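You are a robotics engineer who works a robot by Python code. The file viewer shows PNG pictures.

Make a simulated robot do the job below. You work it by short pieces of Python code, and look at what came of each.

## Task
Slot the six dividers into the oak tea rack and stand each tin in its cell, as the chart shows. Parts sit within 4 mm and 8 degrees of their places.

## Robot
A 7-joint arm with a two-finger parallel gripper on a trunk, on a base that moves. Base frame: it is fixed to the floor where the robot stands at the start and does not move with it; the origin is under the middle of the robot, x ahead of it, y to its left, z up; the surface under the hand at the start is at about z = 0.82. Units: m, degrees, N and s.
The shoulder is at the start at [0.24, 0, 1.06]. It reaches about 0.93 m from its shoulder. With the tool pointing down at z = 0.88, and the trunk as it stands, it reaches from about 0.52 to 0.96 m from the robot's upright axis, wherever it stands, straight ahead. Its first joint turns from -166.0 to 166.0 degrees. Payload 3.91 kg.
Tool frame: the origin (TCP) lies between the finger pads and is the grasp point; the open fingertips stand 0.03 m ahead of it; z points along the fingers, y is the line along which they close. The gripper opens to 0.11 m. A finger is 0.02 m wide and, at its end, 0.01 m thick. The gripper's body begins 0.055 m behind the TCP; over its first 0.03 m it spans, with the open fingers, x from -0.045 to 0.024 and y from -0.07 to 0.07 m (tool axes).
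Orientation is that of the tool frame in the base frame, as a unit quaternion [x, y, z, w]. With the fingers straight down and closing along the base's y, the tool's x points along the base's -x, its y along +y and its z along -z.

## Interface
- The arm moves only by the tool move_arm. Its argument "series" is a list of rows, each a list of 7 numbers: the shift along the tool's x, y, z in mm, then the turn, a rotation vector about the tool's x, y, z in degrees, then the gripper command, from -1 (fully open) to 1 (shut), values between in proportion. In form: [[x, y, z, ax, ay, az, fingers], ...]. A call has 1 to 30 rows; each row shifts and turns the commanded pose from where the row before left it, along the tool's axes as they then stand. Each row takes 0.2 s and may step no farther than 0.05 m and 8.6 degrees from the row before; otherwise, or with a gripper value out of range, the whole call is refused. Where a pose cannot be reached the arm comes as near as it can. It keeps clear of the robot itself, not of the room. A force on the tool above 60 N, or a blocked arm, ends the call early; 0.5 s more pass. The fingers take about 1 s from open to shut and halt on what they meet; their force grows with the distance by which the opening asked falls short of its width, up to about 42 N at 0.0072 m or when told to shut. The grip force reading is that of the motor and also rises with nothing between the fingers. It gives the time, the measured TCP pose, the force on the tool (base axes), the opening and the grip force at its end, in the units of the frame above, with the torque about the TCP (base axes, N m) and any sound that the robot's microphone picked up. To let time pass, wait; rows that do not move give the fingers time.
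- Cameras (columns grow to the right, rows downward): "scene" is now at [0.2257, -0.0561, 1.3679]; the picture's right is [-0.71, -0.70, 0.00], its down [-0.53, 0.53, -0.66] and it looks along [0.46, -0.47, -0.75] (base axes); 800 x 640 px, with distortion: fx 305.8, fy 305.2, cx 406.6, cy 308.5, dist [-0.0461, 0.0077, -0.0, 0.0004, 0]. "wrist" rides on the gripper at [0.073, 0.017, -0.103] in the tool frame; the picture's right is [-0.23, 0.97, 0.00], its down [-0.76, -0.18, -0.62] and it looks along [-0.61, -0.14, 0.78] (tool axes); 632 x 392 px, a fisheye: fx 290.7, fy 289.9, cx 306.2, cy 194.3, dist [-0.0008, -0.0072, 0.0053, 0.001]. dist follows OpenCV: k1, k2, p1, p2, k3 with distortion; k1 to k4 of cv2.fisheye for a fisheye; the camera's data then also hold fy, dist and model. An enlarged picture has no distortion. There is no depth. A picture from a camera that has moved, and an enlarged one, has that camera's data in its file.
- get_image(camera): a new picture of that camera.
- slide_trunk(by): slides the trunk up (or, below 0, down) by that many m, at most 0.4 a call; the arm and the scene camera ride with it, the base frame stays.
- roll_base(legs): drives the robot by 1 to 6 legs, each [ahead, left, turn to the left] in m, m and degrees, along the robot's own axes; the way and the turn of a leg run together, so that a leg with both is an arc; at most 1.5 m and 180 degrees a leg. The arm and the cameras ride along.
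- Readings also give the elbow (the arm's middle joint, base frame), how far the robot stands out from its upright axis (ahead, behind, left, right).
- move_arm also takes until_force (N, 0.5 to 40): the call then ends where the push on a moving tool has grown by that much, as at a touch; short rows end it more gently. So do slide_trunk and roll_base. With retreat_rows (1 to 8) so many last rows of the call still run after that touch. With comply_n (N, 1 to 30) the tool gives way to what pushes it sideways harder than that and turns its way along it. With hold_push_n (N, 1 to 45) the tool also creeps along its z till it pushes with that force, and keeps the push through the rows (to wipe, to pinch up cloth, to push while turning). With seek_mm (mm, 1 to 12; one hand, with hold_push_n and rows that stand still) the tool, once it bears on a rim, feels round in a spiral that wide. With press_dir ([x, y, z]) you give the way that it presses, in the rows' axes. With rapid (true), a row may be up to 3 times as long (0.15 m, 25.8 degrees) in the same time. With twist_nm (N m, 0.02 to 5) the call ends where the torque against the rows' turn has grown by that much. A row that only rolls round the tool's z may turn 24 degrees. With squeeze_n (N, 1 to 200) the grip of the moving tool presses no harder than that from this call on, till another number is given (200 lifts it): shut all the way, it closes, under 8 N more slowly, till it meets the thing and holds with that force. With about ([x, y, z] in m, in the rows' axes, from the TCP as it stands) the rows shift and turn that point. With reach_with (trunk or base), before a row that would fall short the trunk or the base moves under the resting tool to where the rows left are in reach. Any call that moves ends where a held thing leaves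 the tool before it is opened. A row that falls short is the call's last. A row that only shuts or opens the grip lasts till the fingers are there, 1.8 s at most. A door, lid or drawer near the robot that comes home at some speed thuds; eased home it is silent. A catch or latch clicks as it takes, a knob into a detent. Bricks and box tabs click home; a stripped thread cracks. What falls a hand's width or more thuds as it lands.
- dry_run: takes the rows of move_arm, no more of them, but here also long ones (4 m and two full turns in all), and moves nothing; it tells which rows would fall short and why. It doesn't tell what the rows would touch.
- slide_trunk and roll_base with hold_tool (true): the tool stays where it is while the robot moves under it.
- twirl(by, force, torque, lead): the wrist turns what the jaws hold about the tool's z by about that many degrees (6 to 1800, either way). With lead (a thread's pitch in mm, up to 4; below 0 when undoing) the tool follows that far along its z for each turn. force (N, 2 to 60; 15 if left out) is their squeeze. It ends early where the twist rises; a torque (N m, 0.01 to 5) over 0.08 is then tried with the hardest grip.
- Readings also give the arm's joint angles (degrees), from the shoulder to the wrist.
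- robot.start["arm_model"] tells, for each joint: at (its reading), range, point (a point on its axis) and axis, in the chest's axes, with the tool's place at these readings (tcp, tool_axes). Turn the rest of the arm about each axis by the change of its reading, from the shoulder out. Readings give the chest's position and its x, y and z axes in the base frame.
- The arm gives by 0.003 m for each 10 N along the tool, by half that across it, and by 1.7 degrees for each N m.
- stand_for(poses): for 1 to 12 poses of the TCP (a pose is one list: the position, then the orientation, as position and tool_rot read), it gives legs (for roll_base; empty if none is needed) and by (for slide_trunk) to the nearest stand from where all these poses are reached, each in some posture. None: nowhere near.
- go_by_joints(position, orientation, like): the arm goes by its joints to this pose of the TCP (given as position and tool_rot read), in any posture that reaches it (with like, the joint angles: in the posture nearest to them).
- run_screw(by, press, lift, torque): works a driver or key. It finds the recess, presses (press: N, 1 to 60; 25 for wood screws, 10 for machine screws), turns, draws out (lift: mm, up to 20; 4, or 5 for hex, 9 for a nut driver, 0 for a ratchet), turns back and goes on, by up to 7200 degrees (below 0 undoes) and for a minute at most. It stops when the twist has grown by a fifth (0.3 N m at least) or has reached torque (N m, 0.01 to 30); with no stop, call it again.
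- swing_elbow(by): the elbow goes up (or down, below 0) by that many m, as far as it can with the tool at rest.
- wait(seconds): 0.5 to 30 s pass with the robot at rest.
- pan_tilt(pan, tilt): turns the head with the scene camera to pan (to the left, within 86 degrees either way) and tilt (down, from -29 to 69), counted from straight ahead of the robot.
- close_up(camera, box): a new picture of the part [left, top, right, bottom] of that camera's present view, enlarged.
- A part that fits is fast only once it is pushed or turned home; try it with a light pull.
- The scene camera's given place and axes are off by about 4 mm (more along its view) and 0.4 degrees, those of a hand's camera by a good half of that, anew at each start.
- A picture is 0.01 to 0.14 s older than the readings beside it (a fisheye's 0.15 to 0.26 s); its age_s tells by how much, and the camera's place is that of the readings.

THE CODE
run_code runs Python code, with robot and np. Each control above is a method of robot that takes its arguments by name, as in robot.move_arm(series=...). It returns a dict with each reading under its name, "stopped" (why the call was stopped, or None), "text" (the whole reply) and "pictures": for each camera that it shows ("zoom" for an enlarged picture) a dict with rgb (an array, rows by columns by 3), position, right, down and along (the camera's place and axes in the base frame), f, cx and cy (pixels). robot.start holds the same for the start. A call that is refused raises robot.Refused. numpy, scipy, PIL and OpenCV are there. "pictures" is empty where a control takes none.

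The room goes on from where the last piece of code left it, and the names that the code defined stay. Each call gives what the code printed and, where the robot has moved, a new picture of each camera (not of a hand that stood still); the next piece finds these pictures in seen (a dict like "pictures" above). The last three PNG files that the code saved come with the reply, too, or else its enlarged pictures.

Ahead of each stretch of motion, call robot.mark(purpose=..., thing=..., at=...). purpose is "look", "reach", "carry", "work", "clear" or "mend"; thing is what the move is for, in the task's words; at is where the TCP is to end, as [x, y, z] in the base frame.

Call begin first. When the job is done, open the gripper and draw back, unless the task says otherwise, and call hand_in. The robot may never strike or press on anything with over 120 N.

Request:
begin()

```text
The code runs in /workdir/runs/start0.
clock: 0.0
position: [0.2125, -0.3472, 1.114]
tool_rot: [0.0, 1.0, 0.0, 0.001]
wrist_force: [-0.3, 0.7, 0.9]
ft_torque: [0.02, 0.0, 0.01]
opening: 0.1099
finger_force: 0.0
joint angles: [26.4, 114.3, 60.4, 117.4, 54.2, 102.2, 25.7]
elbow: [0.5144, -0.1703, 1.2218]
trunk travel left (down, up): [-0.575, 0.107]
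robot x, y, heading: [0.0001, 0.0005, 0.2]
stands out: [0.581, 0.34, 0.34, 0.417]
chest position: [0.1397, -0.0, 1.06]
chest axes: [[1.0, 0.0, 0.0], [0.0, 1.0, 0.0], [0.0, 0.0, 1.0]]
head pan, tilt: [-45.2, 48.7]
at 0 s; pictures: scene, wrist
```

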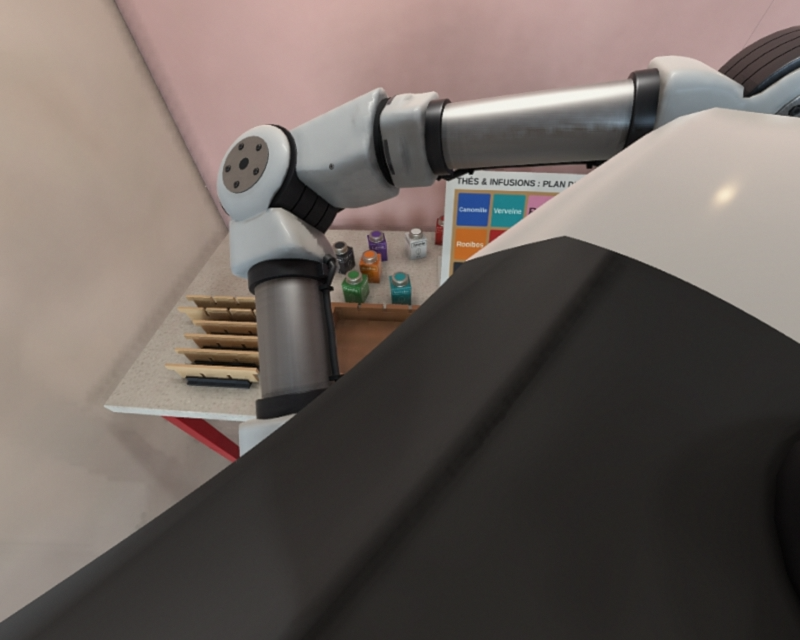

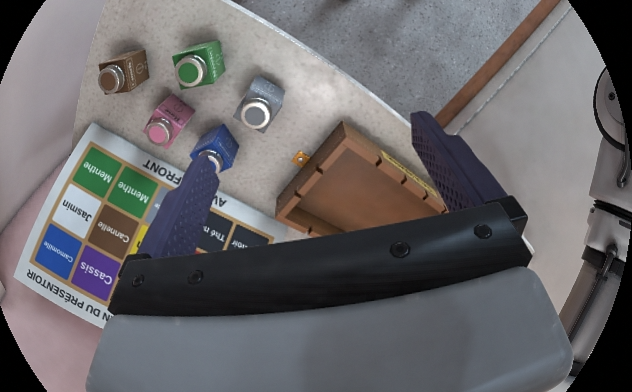

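```python
import json
for k,v in robot.start.items():
    if k not in('pictures','text'): print(k, v)
for c,p in robot.start['pictures'].items():
    print(c,{k:(v if k!='rgb' else v.shape) for k,v in p.items()})
from PIL import Image
r=robot.close_up(camera='scene',box=[150,150,600,450])
print(r['text'])
print({k:(v if k!='rgb' else v.shape) for k,v in r['pictures']['zoom'].items()})
r=robot.close_up(camera='wrist',box=[0,20,320,340])
print(r['text'])
```

```text
stopped None
clock 0.0
position [0.2125, -0.3472, 1.114]
tool_rot [0.0, 1.0, 0.0, 0.001]
wrist_force [-0.3, 0.7, 0.9]
ft_torque [0.02, 0.0, 0.01]
opening 0.1099
finger_force 0.0
joint angles [26.4, 114.3, 60.4, 117.4, 54.2, 102.2, 25.7]
elbow [0.5144, -0.1703, 1.2218]
trunk travel left (down, up) [-0.575, 0.107]
robot x, y, heading [0.0001, 0.0005, 0.2]
stands out [0.581, 0.34, 0.34, 0.417]
chest position [0.1397, -0.0, 1.06]
chest axes [[1.0, 0.0, 0.0], [0.0, 1.0, 0.0], [0.0, 0.0, 1.0]]
head pan, tilt [-45.2, 48.7]
arm_model {'at': [26.44, 114.26, 60.43, 117.36, 54.21, 102.16, 25.75], 'range': [[-164.0, 164.0], [-66.0, 124.0], [-147.0, 147.0], [2.0, 147.0], [-164.0, 164.0], [-115.0, 115.0], [-172.0, 172.0]], 'point': [[0.1, 0.0, 0.1], [0.1, 0.0, 0.0], [0.1882, -0.0438, 0.0444], [0.3738, -0.1704, 0.1638], [0.2888, -0.2432, 0.2082], [0.0733, -0.3473, 0.2598], [0.0733, -0.3473, 0.1898]], 'axis': [[0.0, 0.0, -1.0], [-0.4452, -0.8954, 0.0], [0.8164, -0.4059, 0.4108], [0.1002, -0.601, -0.7929], [-0.8804, -0.4249, 0.2108], [0.4347, -0.9006, 0.0], [-0.0002, 0.0, -1.0]], 'slides': [False, False, False, False, False, False, False], 'tcp': [0.0732, -0.3473, 0.0548], 'tool_axes': [[-1.0, -0.0003, 0.0002], [-0.0003, 1.0, 0.0], [-0.0002, 0.0, -1.0]]}
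scene {'position': array([ 0.2257, -0.0561,  1.3679]), 'right': array([-0.71  , -0.7042,  0.    ]), 'down': array([-0.5293,  0.5337, -0.6595]), 'along': array([ 0.4644, -0.4683, -0.7517]), 'f': 305.8, 'cx': 406.6, 'cy': 308.5, 'fy': 305.2, 'dist': array([-0.0461,  0.0077, -0.    ,  0.0004,  0.    ]), 'model': 'radial', 'age_s': 0.036, 'rgb': (640, 800, 3)}
wrist {'position': array([ 0.1399, -0.3296,  1.2186]), 'right': array([2.259e-01, 9.742e-01, 7.000e-04]), 'down': array([ 0.7621, -0.1772,  0.6228]), 'along': array([ 0.6068, -0.1401, -0.7825]), 'f': 290.7, 'cx': 306.2, 'cy': 194.3, 'fy': 289.9, 'dist': array([-0.0008, -0.0072,  0.0053,  0.001 ]), 'model': 'fisheye', 'age_s': 0.233, 'rgb': (392, 632, 3)}
1.71 times; it has an f, cx and cy of its own
{'position': array([ 0.2257, -0.0561,  1.3679]), 'right': array([-0.71  , -0.7042,  0.    ]), 'down': array([-0.5293,  0.5337, -0.6595]), 'along': array([ 0.4644, -0.4683, -0.7517]), 'f': 524.3, 'cx': 458.9, 'cy': 335.3, 'age_s': 0.036, 'rgb': (640, 800, 3)}
0.51 times; it has an f, cx and cy of its own
at 0 s; pictures: 002_zoom.png, 003_zoom.png
```

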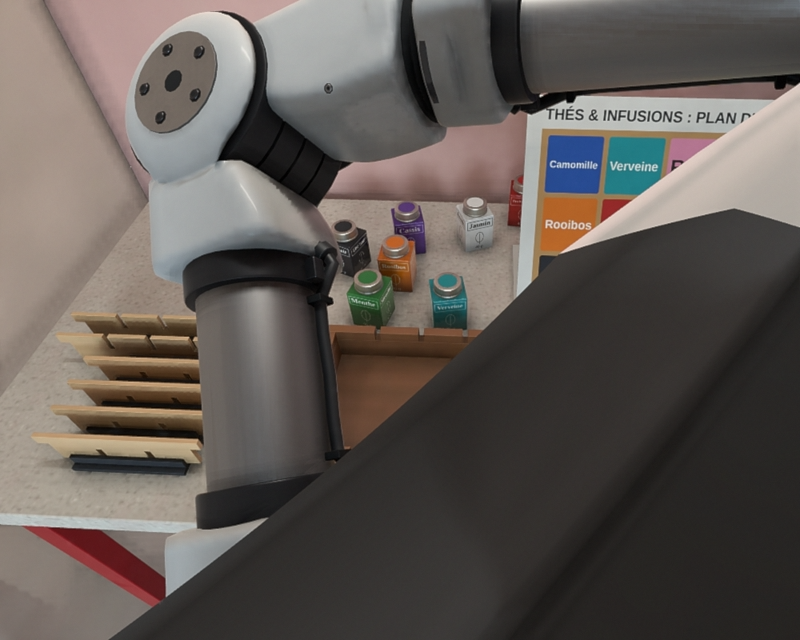

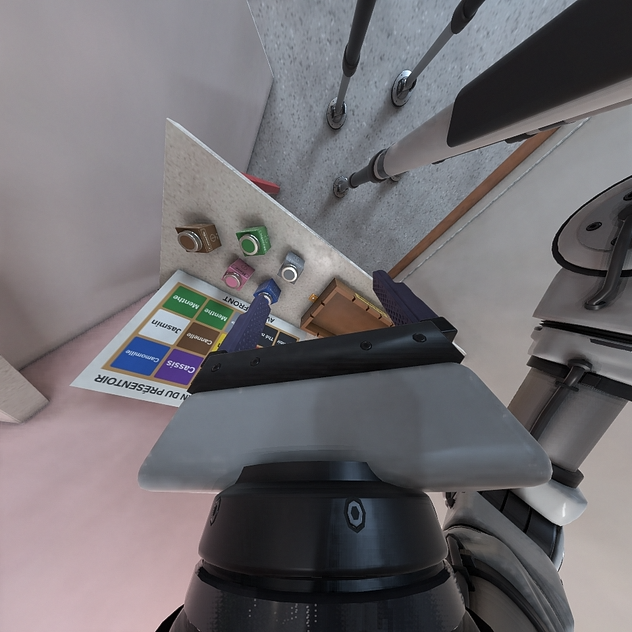

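```python
import cv2, numpy as np
from scipy.spatial.transform import Rotation as Rot
np.set_printoptions(precision=4,suppress=True,linewidth=160)
def ray(p,u,v):
    f=p['f']; fy=p.get('fy',f)
    K=np.array([[f,0,p['cx']],[0,fy,p['cy']],[0,0,1.]])
    pt=np.array([[[u,v]]],float)
    m=p.get('model')
    if m=='fisheye':
        x=(u-p['cx'])/f; y=(v-p['cy'])/fy; td=np.hypot(x,y); k=p['dist']; t=td
        for _ in range(20):
            t=td/(1+k[0]*t**2+k[1]*t**4+k[2]*t**6+k[3]*t**8)
        s=np.sin(t)/max(td,1e-9); d=np.array([x*s,y*s,np.cos(t)])
    elif m=='radial':
        x,y=cv2.undistortPoints(pt,K,np.array(p['dist']))[0,0]; d=np.array([x,y,1.])
    else:
        d=np.array([(u-p['cx'])/f,(v-p['cy'])/fy,1.])
    d=d[0]*np.array(p['right'])+d[1]*np.array(p['down'])+d[2]*np.array(p['along'])
    return d/np.linalg.norm(d)
def hit(p,u,v,z):
    d=ray(p,u,v); o=np.array(p['position']); return o+d*(z-o[2])/d[2]
def proj(p,X):
    X=np.atleast_2d(np.array(X,float))-np.array(p['position'])
    c=np.stack([X@p['right'],X@p['down'],X@p['along']],1)
    f=p['f']; fy=p.get('fy',f); m=p.get('model')
    if m=='fisheye':
        r=np.hypot(c[:,0],c[:,1]); t=np.arctan2(r,c[:,2]); k=p['dist']
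        td=t*(1+k[0]*t**2+k[1]*t**4+k[2]*t**6+k[3]*t**8); s=td/np.maximum(r,1e-9)
        x,y=c[:,0]*s,c[:,1]*s
    else:
        x,y=c[:,0]/c[:,2],c[:,1]/c[:,2]
        if m=='radial':
            k1,k2,p1,p2,k3=p['dist']; r2=x*x+y*y; g=1+k1*r2+k2*r2**2+k3*r2**3
            x,y=x*g+2*p1*x*y+p2*(r2+2*x*x), y*g+p1*(r2+2*y*y)+2*p2*x*y
    return np.stack([x*f+p['cx'],y*fy+p['cy']],1)
def tri(obs):
    A=np.zeros((3,3));b=np.zeros(3)
    for p,u,v in obs:
        d=ray(p,u,v);M=np.eye(3)-np.outer(d,d);A+=M;b+=M@np.array(p['position'])
    X=np.linalg.solve(A,b)
    return X,[float(np.linalg.norm(np.cross(X-np.array(p['position']),ray(p,u,v)))) for p,u,v in obs]
S0=robot.start['pictures']['scene'];W0=robot.start['pictures']['wrist']
for n,(u,v) in dict(frontleft=(108,405),front=(240,416),backleft=(228,232),back=(435,232),rackbackleft=(333,305),div1=(168,366),div6=(188,296),green=(355,300),teal=(400,300),white=(416,258),chartbl=(440,285)).items():
    print(n,hit(S0,u,v,0.82))
for n,(u,v) in dict(edge1=(240,5),edge2=(400,115),rackc=(345,135),rackc2=(285,220),brown=(130,70),green=(205,60),grey=(262,95),chart=(93,125)).items():
    print(n,hit(W0,u,v,0.82))
```

```text
frontleft [0.799  0.1855 0.82  ]
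front [0.5964 0.0074 0.82  ]
backleft [ 1.1858 -0.2303  0.82  ]
back [ 0.7226 -0.6809  0.82  ]
rackbackleft [ 0.6983 -0.2803  0.82  ]
div1 [0.8064 0.0691 0.82  ]
div6 [ 0.9872 -0.0373  0.82  ]
green [ 0.6734 -0.3282  0.82  ]
teal [ 0.5951 -0.4057  0.82  ]
white [ 0.6779 -0.5494  0.82  ]
chartbl [ 0.56   -0.5145  0.82  ]
edge1 [ 0.1236 -0.4135  0.82  ]
edge2 [ 0.3312 -0.2278  0.82  ]
rackc [ 0.3489 -0.3167  0.82  ]
rackc2 [ 0.5007 -0.4542  0.82  ]
brown [ 0.1515 -0.6078  0.82  ]
green [ 0.1826 -0.4844  0.82  ]
grey [ 0.2574 -0.4214  0.82  ]
chart [ 0.2085 -0.7357  0.82  ]
at 0 s; pictures: none, as the robot has not moved
```

```python
def cu(cam,box,name=None):
    r=robot.close_up(camera=cam,box=[int(b) for b in box]); p=r['pictures']['zoom']
    if name: Image.fromarray(p['rgb']).save(name)
    return p
Z1=cu('scene',[150,275,300,395],'a.png')
Z2=cu('wrist',[250,90,470,260],'b.png')
Z3=cu('wrist',[300,0,632,300],'c.png')
for z in (Z1,Z2,Z3): print({k:(v if k!='rgb' else v.shape) for k,v in z.items()})
```

```text
{'position': array([ 0.2257, -0.0561,  1.3679]), 'right': array([-0.71  , -0.7042,  0.    ]), 'down': array([-0.5293,  0.5337, -0.6595]), 'along': array([ 0.4644, -0.4683, -0.7517]), 'f': 1544.0, 'cx': 1341.4, 'cy': 180.9, 'age_s': 0.036, 'rgb': (640, 800, 3)}
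{'position': array([ 0.1399, -0.3296,  1.2186]), 'right': array([0.2259, 0.9742, 0.0007]), 'down': array([ 0.7621, -0.1772,  0.6228]), 'along': array([ 0.6068, -0.1401, -0.7825]), 'f': 724.7, 'cx': 148.4, 'cy': 376.1, 'age_s': 0.233, 'rgb': (632, 632, 3)}
{'position': array([ 0.1399, -0.3296,  1.2186]), 'right': array([0.2259, 0.9742, 0.0007]), 'down': array([ 0.7621, -0.1772,  0.6228]), 'along': array([ 0.6068, -0.1401, -0.7825]), 'f': 147.3, 'cx': 315.8, 'cy': 315.8, 'age_s': 0.233, 'rgb': (632, 632, 3)}
at 0 s; pictures: a.png, b.png, c.png
```

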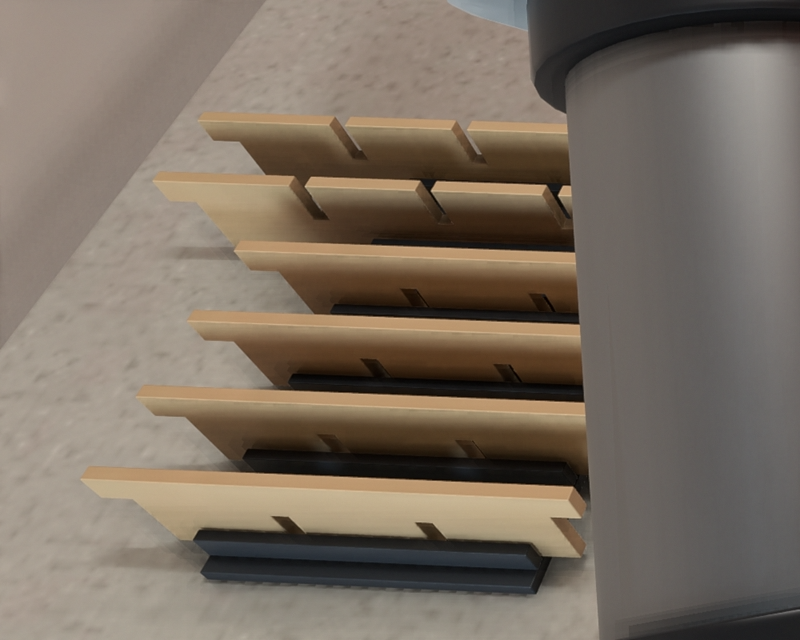

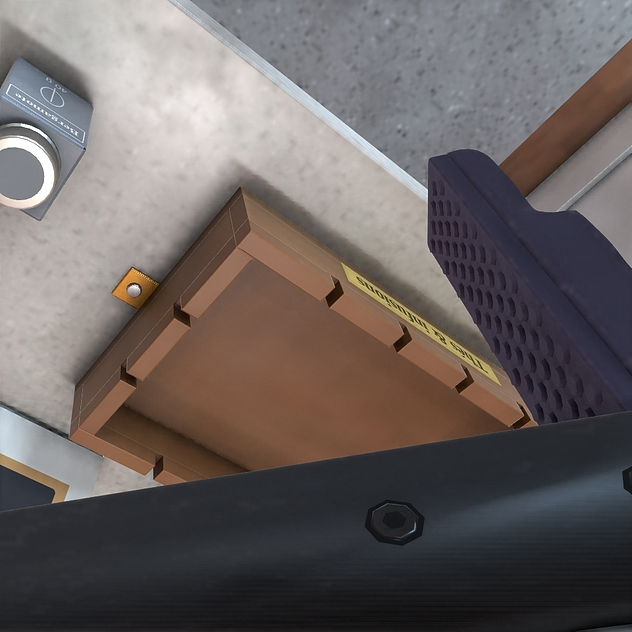

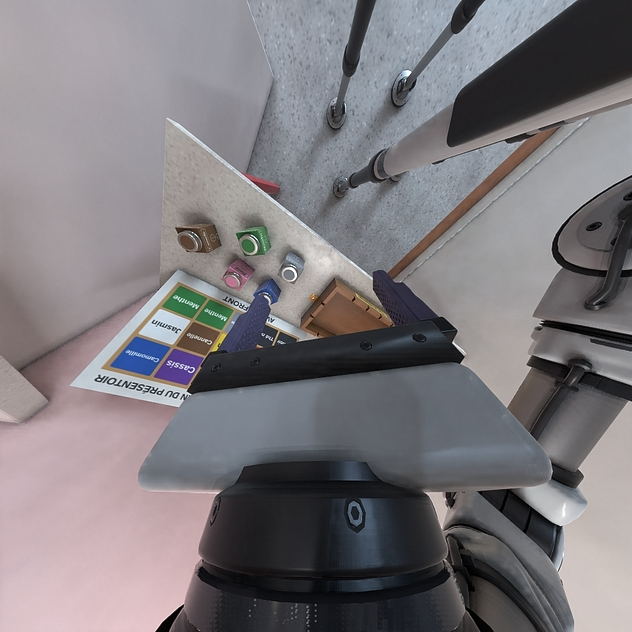

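```python
a=hit(S0,108,405,0.82);b=hit(S0,240,416,0.82);c=hit(W0,240,5,0.82);d=hit(W0,400,115,0.82)
P=np.array([a,b,c,d])[:,:2]; w=np.linalg.svd(P-P.mean(0))[2][0]; w=w*np.sign(w[0])
V=np.array([w[0],w[1],0]);U=np.array([w[1],-w[0],0]); print(U,V,np.degrees(np.arctan2(U[1],U[0])))
def uv(X): X=np.array(X); return np.array([X@U,X@V,X[2]])
Z4=cu('scene',[320,215,470,335],'a.png')
for n,(u,v,z) in dict(black=(340,245,.89),purple=(377,234,.89),white=(416,232,.89),orange=(370,255,.89),green=(353,275,.89),teal=(400,277,.89),red=(440,243,.82),chartTL=(447,172,1.0)).items():
    print(n,uv(hit(S0,u,v,z)))
for n,(u,v,z) in dict(brown=(110,79,.89),green=(189,71,.89),grey=(255,116,.89),pink=(158,131,.89),blue=(207,163,.89)).items():
    print(n,uv(hit(W0,u,v,z)))
for n,(u,v,z) in dict(d1l=(82,478,.865),d1r=(572,498,.865),d2=(137,396,.865),d3=(188,320,.865),d4=(234,250,.865),d5=(153,180,.865),d6=(198,120,.865)).items():
    print(n,uv(hit(Z1,u,v,z)))
for n,(u,v,z) in dict(fr=(238,243,.865),br=(71,437,.865),frb=(241,187,.82),brb=(77,386,.82)).items():
    print(n,uv(hit(Z2,u,v,z)))
print(uv(hit(S0,333,303,.865)))
```

```text
[ 0.6635 -0.7482  0.    ] [0.7482 0.6635 0.    ] -48.430585648835155
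black [0.817  0.3371 0.89  ]
purple [0.8694 0.2482 0.89  ]
white [0.8841 0.1451 0.89  ]
orange [0.7807 0.2548 0.89  ]
green [0.7063 0.2841 0.89  ]
teal [0.7054 0.1754 0.89  ]
red [0.934  0.0745 0.82  ]
chartTL [1.0063 0.0688 1.    ]
brown [ 0.5434 -0.2845  0.89  ]
green [ 0.4803 -0.1838  0.89  ]
grey [ 0.4886 -0.0847  0.89  ]
pink [ 0.579  -0.1893  0.89  ]
blue [ 0.5867 -0.1067  0.89  ]
d1l [0.46   0.6142 0.865 ]
d1r [0.4619 0.4296 0.865 ]
d2 [0.496  0.6143 0.865 ]
d3 [0.5323 0.6145 0.865 ]
d4 [0.5683 0.6151 0.865 ]
d5 [0.6041 0.6706 0.865 ]
d6 [0.64   0.6706 0.865 ]
fr [0.4651 0.0353 0.865 ]
br [0.641 0.037 0.865]
frb [0.452  0.0324 0.82  ]
brb [0.6346 0.0337 0.82  ]
[0.6394 0.321  0.865 ]
at 0 s; pictures: a.png
```

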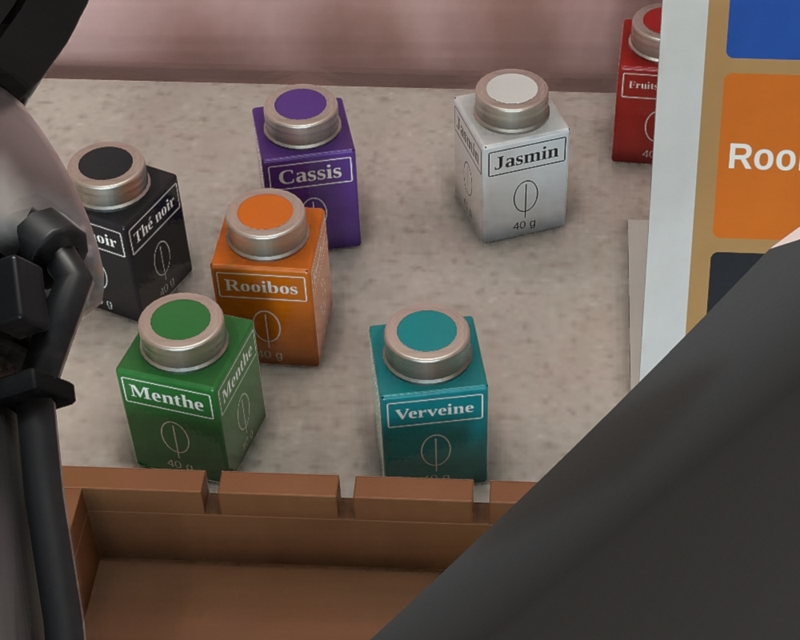

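```python
LOG=[]
def show(r):
    print({k:r[k] for k in ('stopped','clock','position','tool_rot','wrist_force','ft_torque','opening','finger_force','joint angles','elbow','robot x, y, heading') if k in r})
def leg_to(xy,head,cur):
    th=np.radians(head-cur[2]); h=np.radians(cur[2])
    d=np.array(xy[:2])-np.array(cur[:2]); d=np.array([[np.cos(h),np.sin(h)],[-np.sin(h),np.cos(h)]])@d
    if abs(th)<1e-6: return [float(d[0]),float(d[1]),0.]
    M=np.array([[np.sin(th),-(1-np.cos(th))],[1-np.cos(th),np.sin(th)]])/th
    a=np.linalg.solve(M,d); return [float(a[0]),float(a[1]),float(np.degrees(th))]
tgt=-0.08*U+0.18*V
leg=leg_to(tgt,-48.43,robot.start['robot x, y, heading']);print(leg,tgt)
hand=tgt+0.2125*U-0.347*V; hand[2]=1.114
robot.mark(purpose='reach',thing='dividers and oak tea rack',at=hand.tolist())
r=robot.roll_base(legs=[leg]);print(r['text'])
robot.mark(purpose='look',thing='oak tea rack, dividers and chart',at=list(r['position']))
r=robot.pan_tilt(pan=0,tilt=50);print(r['text'])
```

```text
[0.001367596988513817, 0.20249992269588804, -48.63] [0.0816 0.1793 0.    ]
clock: 2.9
position: [-0.0427, -0.2086, 1.1151]
tool_rot: [0.419, 0.908, 0.0, -0.001]
wrist_force: [0.2, -0.3, 0.4]
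ft_torque: [0.01, -0.02, 0.02]
opening: 0.1099
finger_force: 0.1
joint angles: [26.4, 114.3, 60.4, 117.4, 54.2, 102.2, 25.8]
elbow: [0.2856, -0.3219, 1.2219]
trunk travel left (down, up): [-0.575, 0.107]
robot x, y, heading: [0.0849, 0.179, -49.8]
stands out: [0.581, 0.34, 0.34, 0.417]
chest position: [0.1731, 0.0715, 1.0598]
chest axes: [[0.6479, -0.7617, 0.0001], [0.7617, 0.6479, 0.0002], [-0.0002, -0.0001, 1.0]]
head pan, tilt: [-45.2, 48.7]
clock: 4.4
position: [-0.0425, -0.2083, 1.1151]
tool_rot: [0.419, 0.908, 0.0, -0.001]
wrist_force: [0.4, 0.4, 0.0]
ft_torque: [-0.02, 0.0, 0.0]
opening: 0.1099
finger_force: 0.1
joint angles: [26.4, 114.3, 60.4, 117.4, 54.2, 102.2, 25.8]
elbow: [0.2856, -0.3219, 1.2219]
trunk travel left (down, up): [-0.575, 0.107]
robot x, y, heading: [0.0851, 0.1791, -49.8]
stands out: [0.581, 0.34, 0.34, 0.417]
chest position: [0.1734, 0.0717, 1.0598]
chest axes: [[0.6477, -0.7619, 0.0], [0.7619, 0.6477, 0.0], [0.0, 0.0, 1.0]]
head pan, tilt: [0.1, 50.0]
at 4 s; pictures: scene, wrist
```

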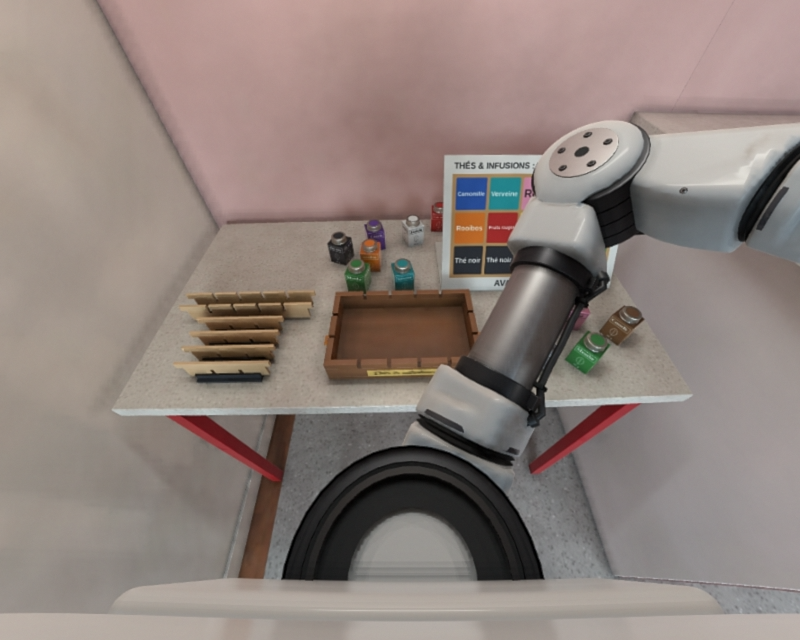

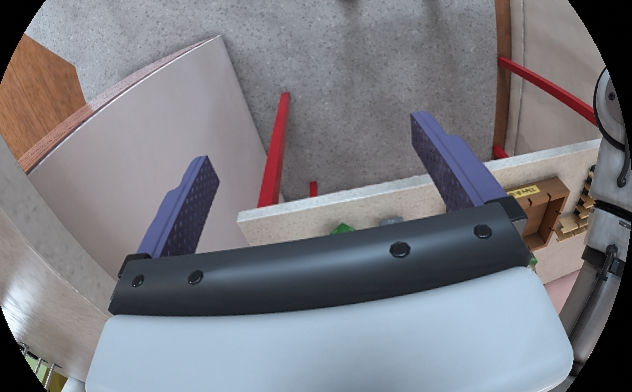

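```python
S1=seen['scene'];W1=seen['wrist']
print({k:(v if k!='rgb' else v.shape) for k,v in S1.items()})
A1=cu('scene',[170,275,325,399],'a.png')
A2=cu('scene',[315,270,490,400],'b.png')
A3=cu('scene',[420,145,620,305],'c.png')
```

```text
{'position': array([ 0.2448, -0.0102,  1.3661]), 'right': array([-0.761 , -0.6487,  0.    ]), 'down': array([-0.4973,  0.5833, -0.6422]), 'along': array([ 0.4166, -0.4888, -0.7665]), 'f': 305.8, 'cx': 406.6, 'cy': 308.5, 'fy': 305.2, 'dist': array([-0.0461,  0.0077, -0.    ,  0.0004,  0.    ]), 'model': 'radial', 'age_s': 0.037, 'rgb': (640, 800, 3)}
at 4 s; pictures: a.png, b.png, c.png
```

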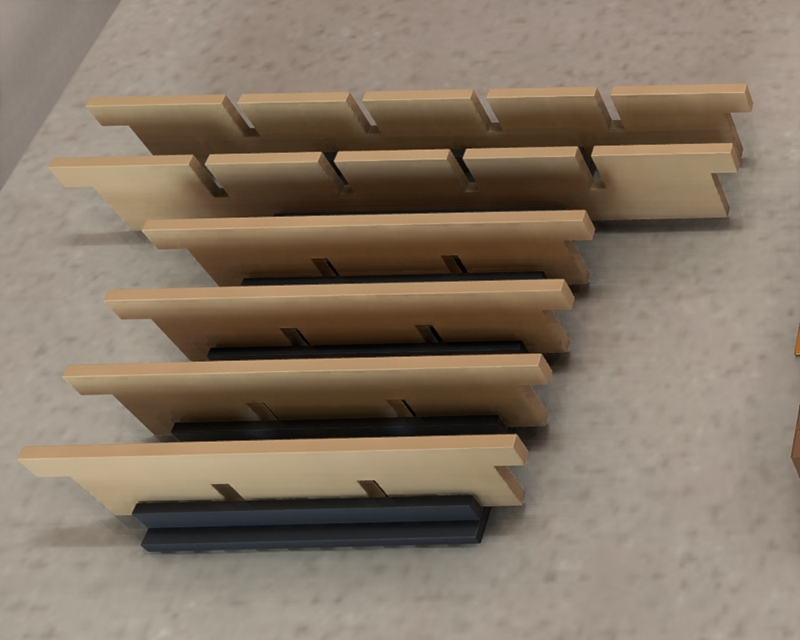

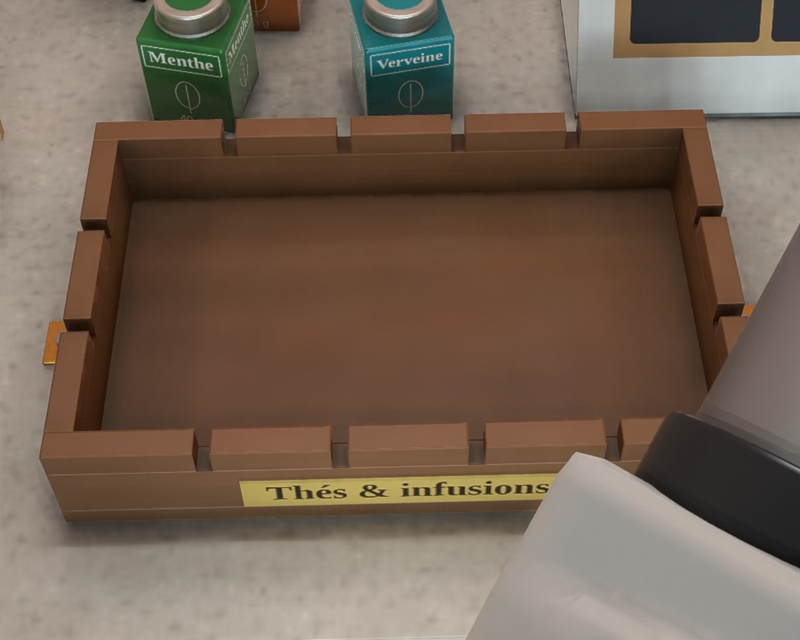

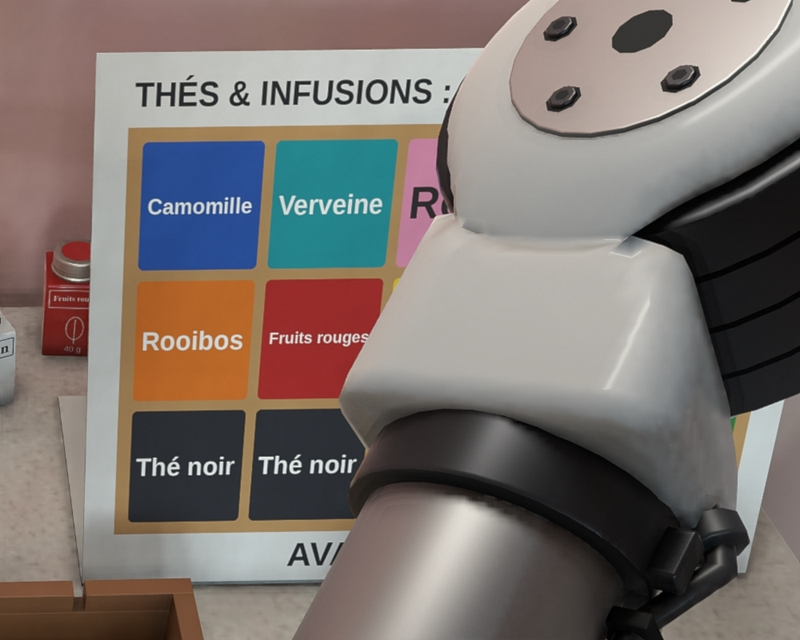

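```python
A4=cu('scene',[315,190,455,302],'a.png')
A5=cu('scene',[540,230,700,400],'b.png')
Image.fromarray(cv2.resize(cv2.rotate(W0['rgb'],cv2.ROTATE_180),None,fx=2,fy=2,interpolation=cv2.INTER_CUBIC)).save('c.png')
```

```text
at 4 s; pictures: a.png, b.png, c.png
```

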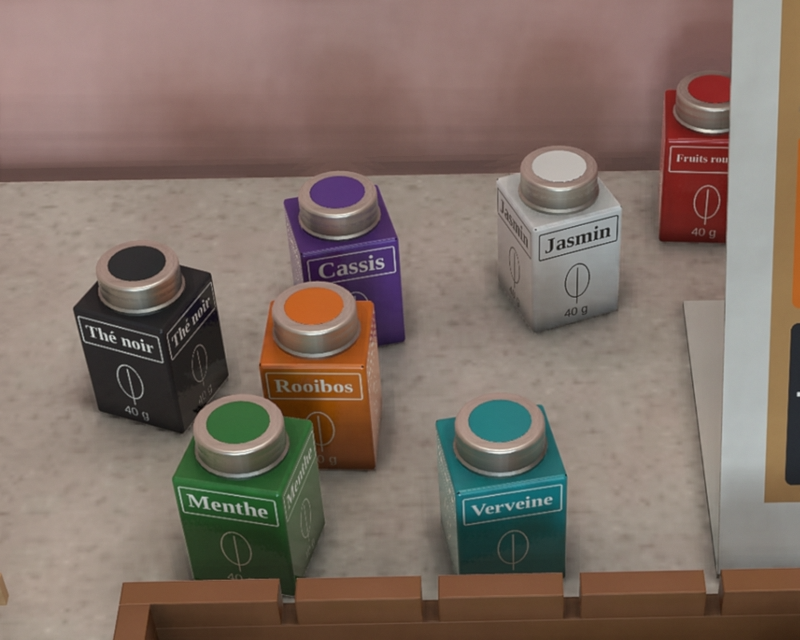

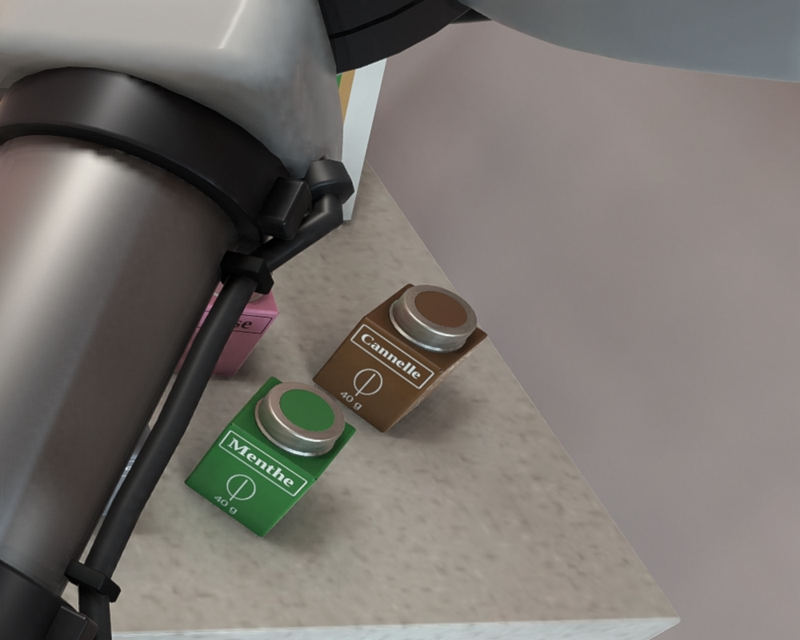

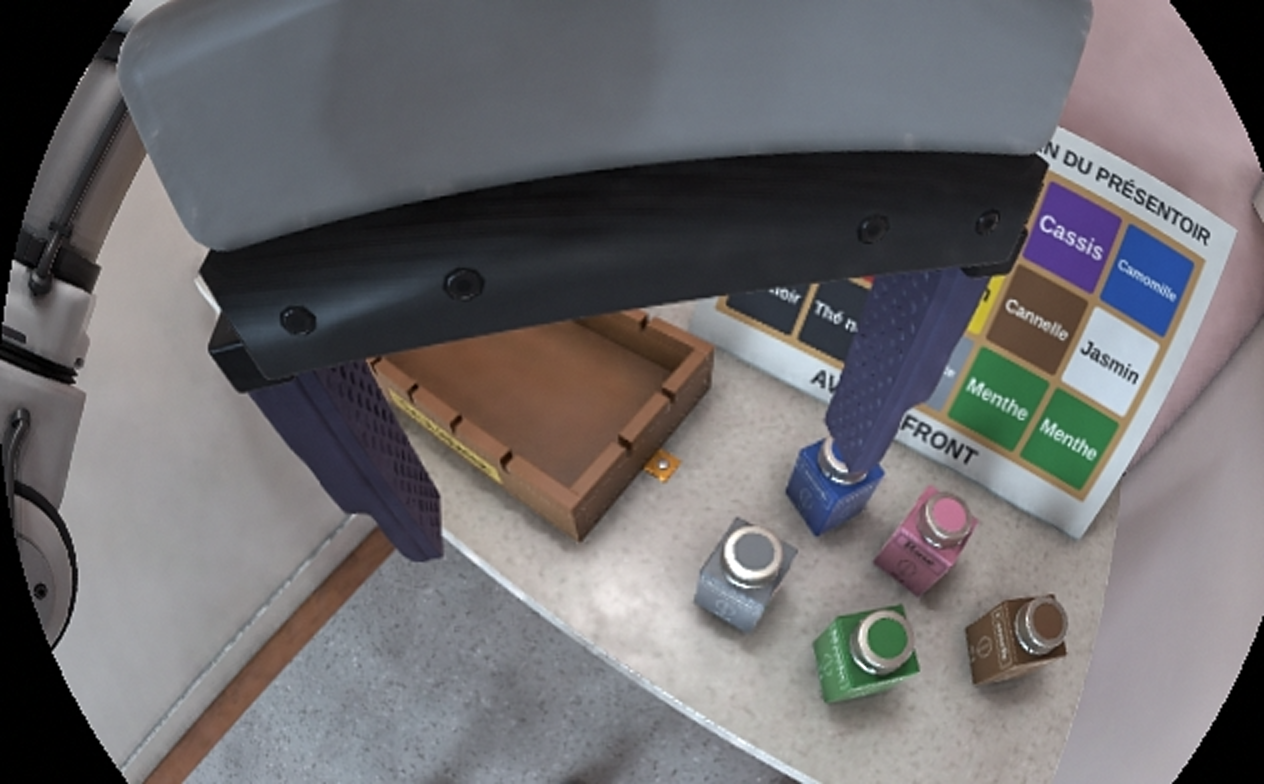

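```python
def T(obs):
    X,e=tri(obs); return uv(X),np.round(e,4)
print('rack BR top',T([(A2,703,110),(Z2,71,437)]))
print('rack right notch back, outer',T([(A2,723,206),(Z2,121,366)]))
print('chart BL',T([(A3,82,582),(W0,632-690/2,392-327/2)]))
print('chart BR',T([(A5,352,221),(W0,632-1078/2,392-538/2)]))
print('brown cap',T([(A5,437,307),(W0,110,79.5)]))
print('green cap',T([(A5,304,410),(W0,189,71)]))
print('table corner',T([(A5,681,620),(W1,237,212)]))
for n,(u,v) in dict(BL=(82,582),plateback=(58,397),red=(42,355)).items(): print(n,uv(hit(A3,u,v,.82)))
for n,(u,v) in dict(back1=(10,183),back2=(650,172),red=(660,240)).items(): print(n,uv(hit(A4,u,v,.82)))
print('chart BR',uv(hit(A5,352,221,.82)),uv(hit(W0,632-1078/2,392-538/2,.82)))
for z in (1.0,1.02,1.04,1.06,1.08): print(z,'TL',uv(hit(A3,96,53,z)),'TR',uv(hit(W0,632-1237/2,392-232/2,z)))
for z in (.86,.865,.87):
  print(z)
  for n,(u,v) in dict(BL=(95,123),BR=(703,110),FL=(40,458)).items(): print(n,uv(hit(A2,u,v,z)))
print('FL bottom',uv(hit(A2,66,521,.82)))
```

```text
rack BR top (array([0.6283, 0.0305, 0.8809]), array([0.0006, 0.0006]))
rack right notch back, outer (array([0.5701, 0.0284, 0.8743]), array([0.0035, 0.0035]))
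chart BL (array([0.6782, 0.0831, 0.8299]), array([0.0017, 0.0017]))
chart BR (array([ 0.6575, -0.3166,  0.8497]), array([0.0011, 0.0011]))
brown cap (array([ 0.5313, -0.2723,  0.9129]), array([0.0014, 0.0014]))
green cap (array([ 0.4748, -0.1808,  0.9038]), array([0.0004, 0.0004]))
table corner (array([ 0.3899, -0.3782,  0.8139]), array([0.0115, 0.0115]))
BL [0.6852 0.0814 0.82  ]
plateback [0.8728 0.0818 0.82  ]
red [0.9242 0.09   0.82  ]
back1 [0.9832 0.4398 0.82  ]
back2 [0.9867 0.091  0.82  ]
red [0.925  0.0899 0.82  ]
chart BR [ 0.6839 -0.3444  0.82  ] [ 0.6847 -0.3331  0.82  ]
1.0 TL [1.0268 0.0556 1.    ] TR [ 1.1238 -0.4626  1.    ]
1.02 TL [0.98   0.0622 1.02  ] TR [ 1.052  -0.4307  1.02  ]
1.04 TL [0.9332 0.0688 1.04  ] TR [ 0.9803 -0.3988  1.04  ]
1.06 TL [0.8864 0.0754 1.06  ] TR [ 0.9085 -0.367   1.06  ]
1.08 TL [0.8396 0.082  1.08  ] TR [ 0.8367 -0.3351  1.08  ]
0.86
BL [0.646  0.3285 0.86  ]
BR [0.649  0.0241 0.86  ]
FL [0.4577 0.3266 0.86  ]
0.865
BL [0.6413 0.327  0.865 ]
BR [0.6443 0.0256 0.865 ]
FL [0.4548 0.3251 0.865 ]
0.87
BL [0.6366 0.3255 0.87  ]
BR [0.6395 0.0271 0.87  ]
FL [0.452  0.3236 0.87  ]
FL bottom [0.4495 0.3225 0.82  ]
at 4 s; pictures: none, as the robot has not moved
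```

```python
from scipy.interpolate import CubicSpline, PchipInterpolator
Zv=np.array([0,0,1.]); B=np.stack([U,V,Zv],1)   # table->base
def xyz(p): return B@np.array(p,float)
def Rt(psi,lean=0.,side=0.):
    # tool orientation (base axes): x at angle psi in table frame, z down; lean about tool y, side about tool x
    a=np.radians(psi); x=np.cos(a)*U+np.sin(a)*V; z=-Zv; y=np.cross(z,x)
    return np.stack([x,y,z],1)@Rot.from_rotvec([0,np.radians(lean),0]).as_matrix()@Rot.from_rotvec([np.radians(side),0,0]).as_matrix()
def camR(p): return np.stack([p['right'],p['down'],p['along']],1)
def ortho(M):
    a,_,b=np.linalg.svd(M); return a@b
def pose(r): return np.array(r['position']),Rot.from_quat(r['tool_rot']).as_matrix()
def ang(R):
    x=R[:,0]; psi=np.degrees(np.arctan2(x@V,x@U))%360
    e=Rot.from_matrix(Rt(psi).T@R).as_rotvec(degrees=True); return np.array([psi,e[1],e[0]])
def grip(op): return float(np.clip(1-2*op/0.11,-1,1))
def rows_from(P0,R0,poses):
    rows=[];P,R=P0,R0
    for Pn,Rn,g in poses:
        d=R.T@(Pn-P)*1000; w=Rot.from_matrix(R.T@Rn).as_rotvec(degrees=True)
        rows.append([*map(float,d),*map(float,w),float(g)]);P,R=Pn,Rn
    return rows
r0=robot.wait(seconds=0.5) if False else r
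P,R=pose(r); print(uv(P),ang(R))
wp=[((0.40,-0.10,1.09),225),((0.53,0.09,1.06),270),((0.61,0.45,0.99),270),((0.62,0.52,0.885),270),((0.57,0.18,0.93),270),((0.545,0.09,0.885),180)]
rows=rows_from(P,R,[(xyz(p),Rt(a),-1) for p,a in wp])
d=robot.dry_run(series=rows); print(d)
print(robot.stand_for(poses=[list(xyz(p))+list(Rot.from_matrix(Rt(a)).as_quat()) for p,a in wp]))
```

```text
[ 0.1276 -0.17    1.1151] [178.8883   0.104    0.048 ]
{'stopped': None, 'text': 'every row is in reach', 'every row is in reach': '', 'pictures': {}}
{'stopped': None, 'text': 'legs: []\nby: 0.0', 'legs': [], 'by': 0.0, 'pictures': {}}
at 4 s; pictures: scene, wrist
```

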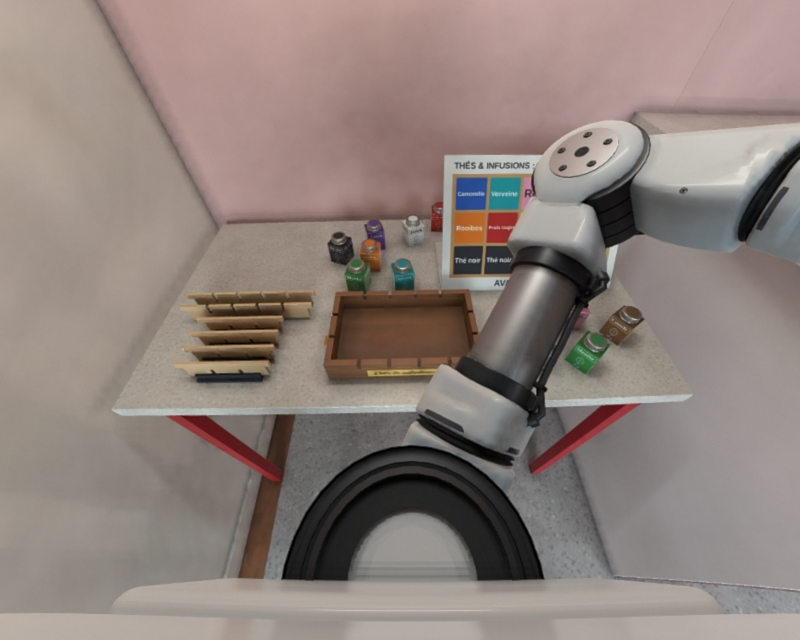

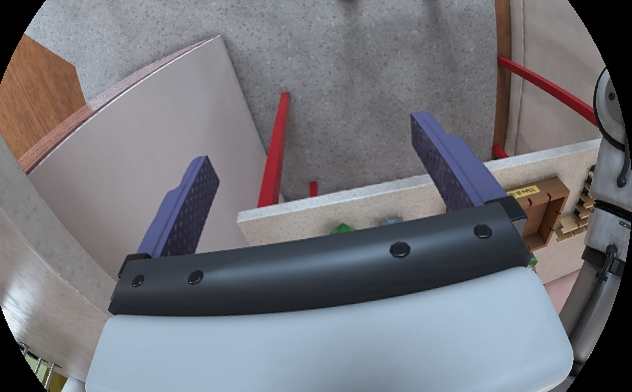

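```python
CMD={'p':uv(P),'a':np.array([ang(R)[0],0.,0.]),'g':-1.}
LAST=r
def plan(wps,g=None,vmax=0.045,wmax=8.0,nmin=3,start=None,gspan=(0,1),ramp=3.):
    """wps: list of (u,v,z,psi[,lean[,side]]) in table frame; smooth path from the commanded pose"""
    s=start or CMD
    Q=[np.r_[s['p'],s['a']]]
    for w in wps:
        w=list(w); Q.append(np.array(w+list(Q[-1][len(w):]),float))
    Q=np.array(Q)
    def cost(D): return np.maximum(np.linalg.norm(D[:,:3],axis=1)/vmax,np.linalg.norm(D[:,3:],axis=1)/wmax)
    t=np.r_[0,np.cumsum(np.maximum(cost(np.diff(Q,axis=0)),1e-6))]
    f=PchipInterpolator(t,Q); tt=np.linspace(0,t[-1],600); F=f(tt)
    c=np.r_[0,np.cumsum(cost(np.diff(F,axis=0)))]; L=c[-1]
    n=nmin
    while True:
        k=np.arange(n); w=np.minimum(1,np.minimum((k+0.7)/ramp,(n-k-0.4)/(ramp+0.5))); w=np.sin(w*np.pi/2)
        if L/w.sum()*w.max()<=1: break
        n+=1
    ss=np.cumsum(w)/w.sum()*L
    G=f(np.interp(ss,c,tt)) if L>1e-9 else np.tile(Q[-1],(n,1)); G[-1]=Q[-1]
    g0=s['g']; g1=g0 if g is None else g
    out=[]
    for i,q in enumerate(G):
        fr=(i+1)/n; out.append((q,g1 if fr>gspan[0] else g0))
    return out
def run(pl,**kw):
    global LAST
    rows=rows_from(xyz(CMD['p']),Rt(*CMD['a']),[(xyz(q[:3]),Rt(*q[3:]),g) for q,g in pl])
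    assert len(rows)<=30,len(rows)
    r=robot.move_arm(series=rows,**kw); LAST=r
    CMD['p']=pl[-1][0][:3].copy();CMD['a']=pl[-1][0][3:].copy();CMD['g']=pl[-1][1]
    P,R=pose(r)
    print('rows',len(rows),'stopped',r['stopped'],'t',r['clock'],'\n at',uv(P),ang(R),'err mm',(uv(P)-CMD['p'])*1000,'\n F',uv(r['wrist_force']),'T',uv(r['ft_torque']),'open',r['opening'],r['finger_force'],'\n q',r['joint angles'],'elbow',uv(r['elbow']),'chest z',r['chest position'][2])
    for l in r['text'].split('\n'):
        if not l.startswith(('clock','position','tool_rot','wrist_force','ft_torque','opening','finger_force','joint angles','elbow','trunk travel','robot x','stands out','chest','head pan')): print('  |',l)
    LOG.append({k:v for k,v in r.items() if k!='pictures'})
    return r
def mark(purpose,thing,p): robot.mark(purpose=purpose,thing=thing,at=[float(x) for x in xyz(p[:3])])
pl=plan([(0.36,-0.11,1.095,225),(0.54,0.085,1.06,270)])
print(len(pl))
mark('reach','long divider',(0.604,0.52,0.885))
r=run(pl)
print(r['pictures'].keys())
```

```text
14
rows 14 stopped None t 7.5 
 at [0.5401 0.083  1.062 ] [270.0119  -0.0813  -0.2142] err mm [ 0.1183 -1.9728  2.    ] 
 F [ 0.0833 -0.2075 -1.    ] T [ 0.0083 -0.0208 -0.02  ] open 0.1099 0.0 
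 q [-49.7, 107.2, 67.5, 115.9, 64.0, 101.6, 16.5] elbow [0.4095 0.4098 1.1778] chest z 1.0594
  | joints allow a turn about the tool's z of: [160.0, -190.0]
dict_keys([])
at 8 s; pictures: scene, wrist
```

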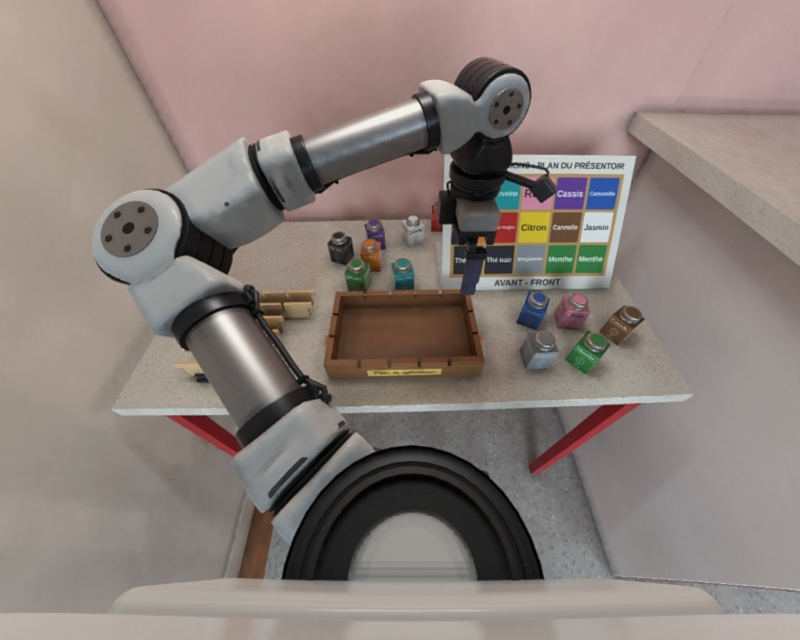

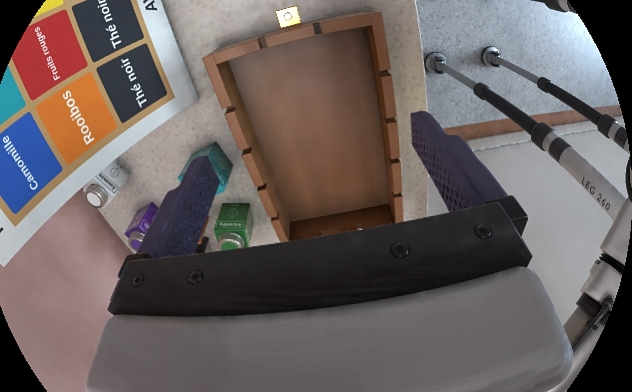

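```python
S2=seen['scene'];W2=seen['wrist']
print(uv(W2['position']),W2['age_s'])
for p,rr in ((W0,robot.start),(W1,LOG[0] if False else r0),(W2,r)):
    P,R=pose(rr); print(R.T@(p['position']-P), (R.T@camR(p)).T.ravel())
B1=cu('scene',[430,145,645,305],'a.png')
B2=cu('scene',[505,275,655,395],'b.png')
B3=cu('wrist',[190,0,420,245],'c.png')
B4=cu('scene',[315,270,495,400])
rr=robot.get_image(camera='wrist'); print({k:v for k,v in rr.items() if k!='pictures'}); print(uv(rr['pictures']['wrist']['position']))
for z in (B3,): print({k:(v if k!='rgb' else v.shape) for k,v in z.items()})
```

```text
[0.5232 0.01   1.1645] 0.246
[ 0.0724  0.0176 -0.1047] [-0.2259  0.9742 -0.0002 -0.7633 -0.1772 -0.6213 -0.6052 -0.1401  0.7837]
[ 0.0727  0.0181 -0.1024] [-0.2285  0.9735 -0.0012 -0.7597 -0.1791 -0.625  -0.6088 -0.1418  0.7805]
[ 0.0729  0.0173 -0.1025] [-0.2272  0.9738  0.0017 -0.7623 -0.1767 -0.6226 -0.606  -0.1427  0.7825]
{'stopped': None, 'text': 'taken', 'taken': ''}
[0.5232 0.01   1.1645]
{'position': array([ 0.3546, -0.3848,  1.1645]), 'right': array([-0.4764,  0.8792,  0.0023]), 'down': array([0.6884, 0.3714, 0.623 ]), 'along': array([ 0.5469,  0.2984, -0.7822]), 'f': 608.2, 'cx': 319.5, 'cy': 518.3, 'age_s': 0.246, 'rgb': (632, 632, 3)}
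at 8 s; pictures: a.png, b.png, c.png
```

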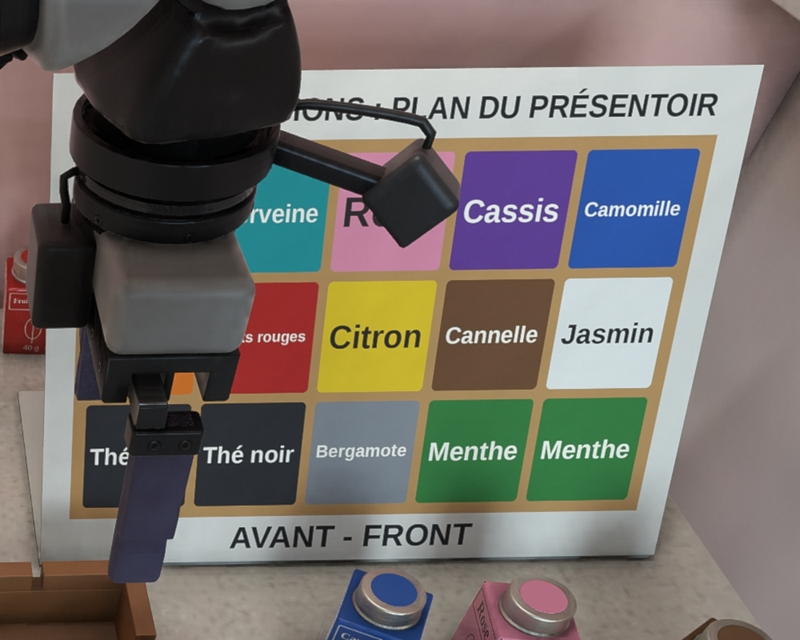

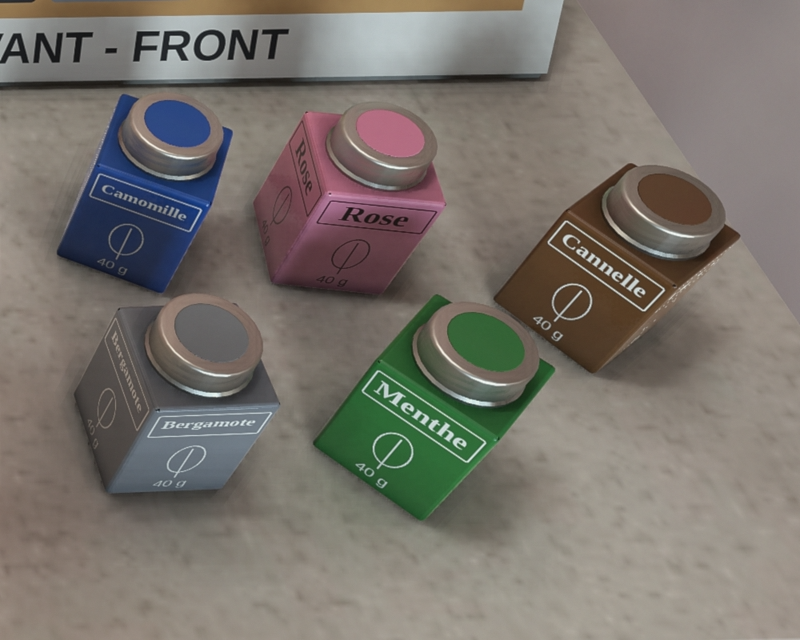

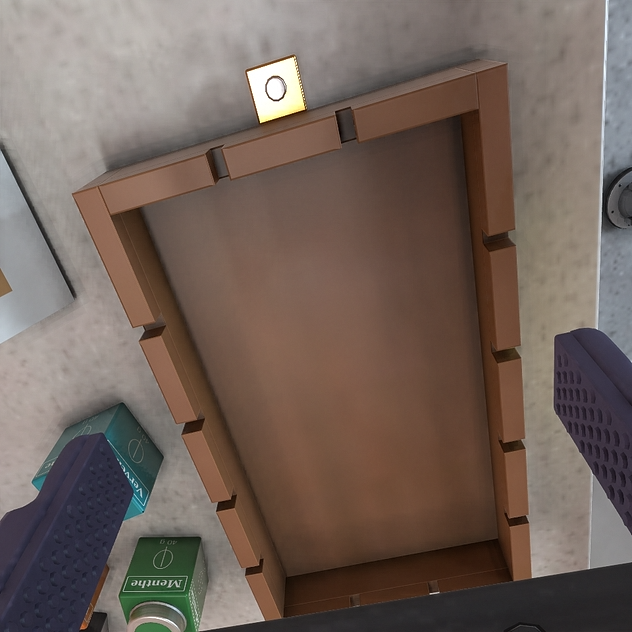

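```python
print('BR',T([(B3,73,193),(A2,703,110),(Z2,71,437)]))
print('FR',T([(B3,508,63),(Z2,238,243)]))
for z in (0.875,):
  for n,(u,v) in dict(BR=(73,193),FR=(508,63),iBR=(110,214),iFR=(479,109),n1=(216,182),n1b=(230,177),n2=(342,145),n2b=(358,140),b1=(133,327),b1b=(139,341),b2=(176,423),b3=(212,502),b4=(241,568),f1=(515,229),f1b=(516,244),f2=(521,346),f3=(525,438),f4=(528,515)).items(): print(n,uv(hit(B3,u,v,z)))
C1=cu('wrist',[200,5,300,125],'a.png');C2=cu('wrist',[295,0,410,115],'b.png');C3=cu('wrist',[235,115,410,245],'c.png')
for z in (C1,C2,C3): print(z['f'],z['rgb'].shape)
```

```text
BR (array([0.633 , 0.0331, 0.8776]), array([0.0052, 0.0037, 0.0023]))
FR (array([0.4578, 0.0314, 0.8815]), array([0.0033, 0.0033]))
BR [0.6369 0.038  0.875 ]
FR [0.4545 0.0349 0.875 ]
iBR [0.6251 0.0491 0.875 ]
iFR [0.4662 0.0472 0.875 ]
n1 [0.5762 0.0479 0.875 ]
n1b [0.5699 0.0474 0.875 ]
n2 [0.5216 0.0468 0.875 ]
n2b [0.5149 0.0466 0.875 ]
b1 [0.6362 0.0981 0.875 ]
b1b [0.6362 0.1054 0.875 ]
b2 [0.6354 0.1528 0.875 ]
b3 [0.6344 0.208  0.875 ]
b4 [0.634  0.2633 0.875 ]
f1 [0.4537 0.0954 0.875 ]
f1b [0.4535 0.1018 0.875 ]
f2 [0.4525 0.151  0.875 ]
f3 [0.4518 0.2055 0.875 ]
f4 [0.4512 0.2611 0.875 ]
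1112.1 (632, 632, 3)
1129.9 (632, 632, 3)
987.8 (632, 632, 3)
at 8 s; pictures: a.png, b.png, c.png
```

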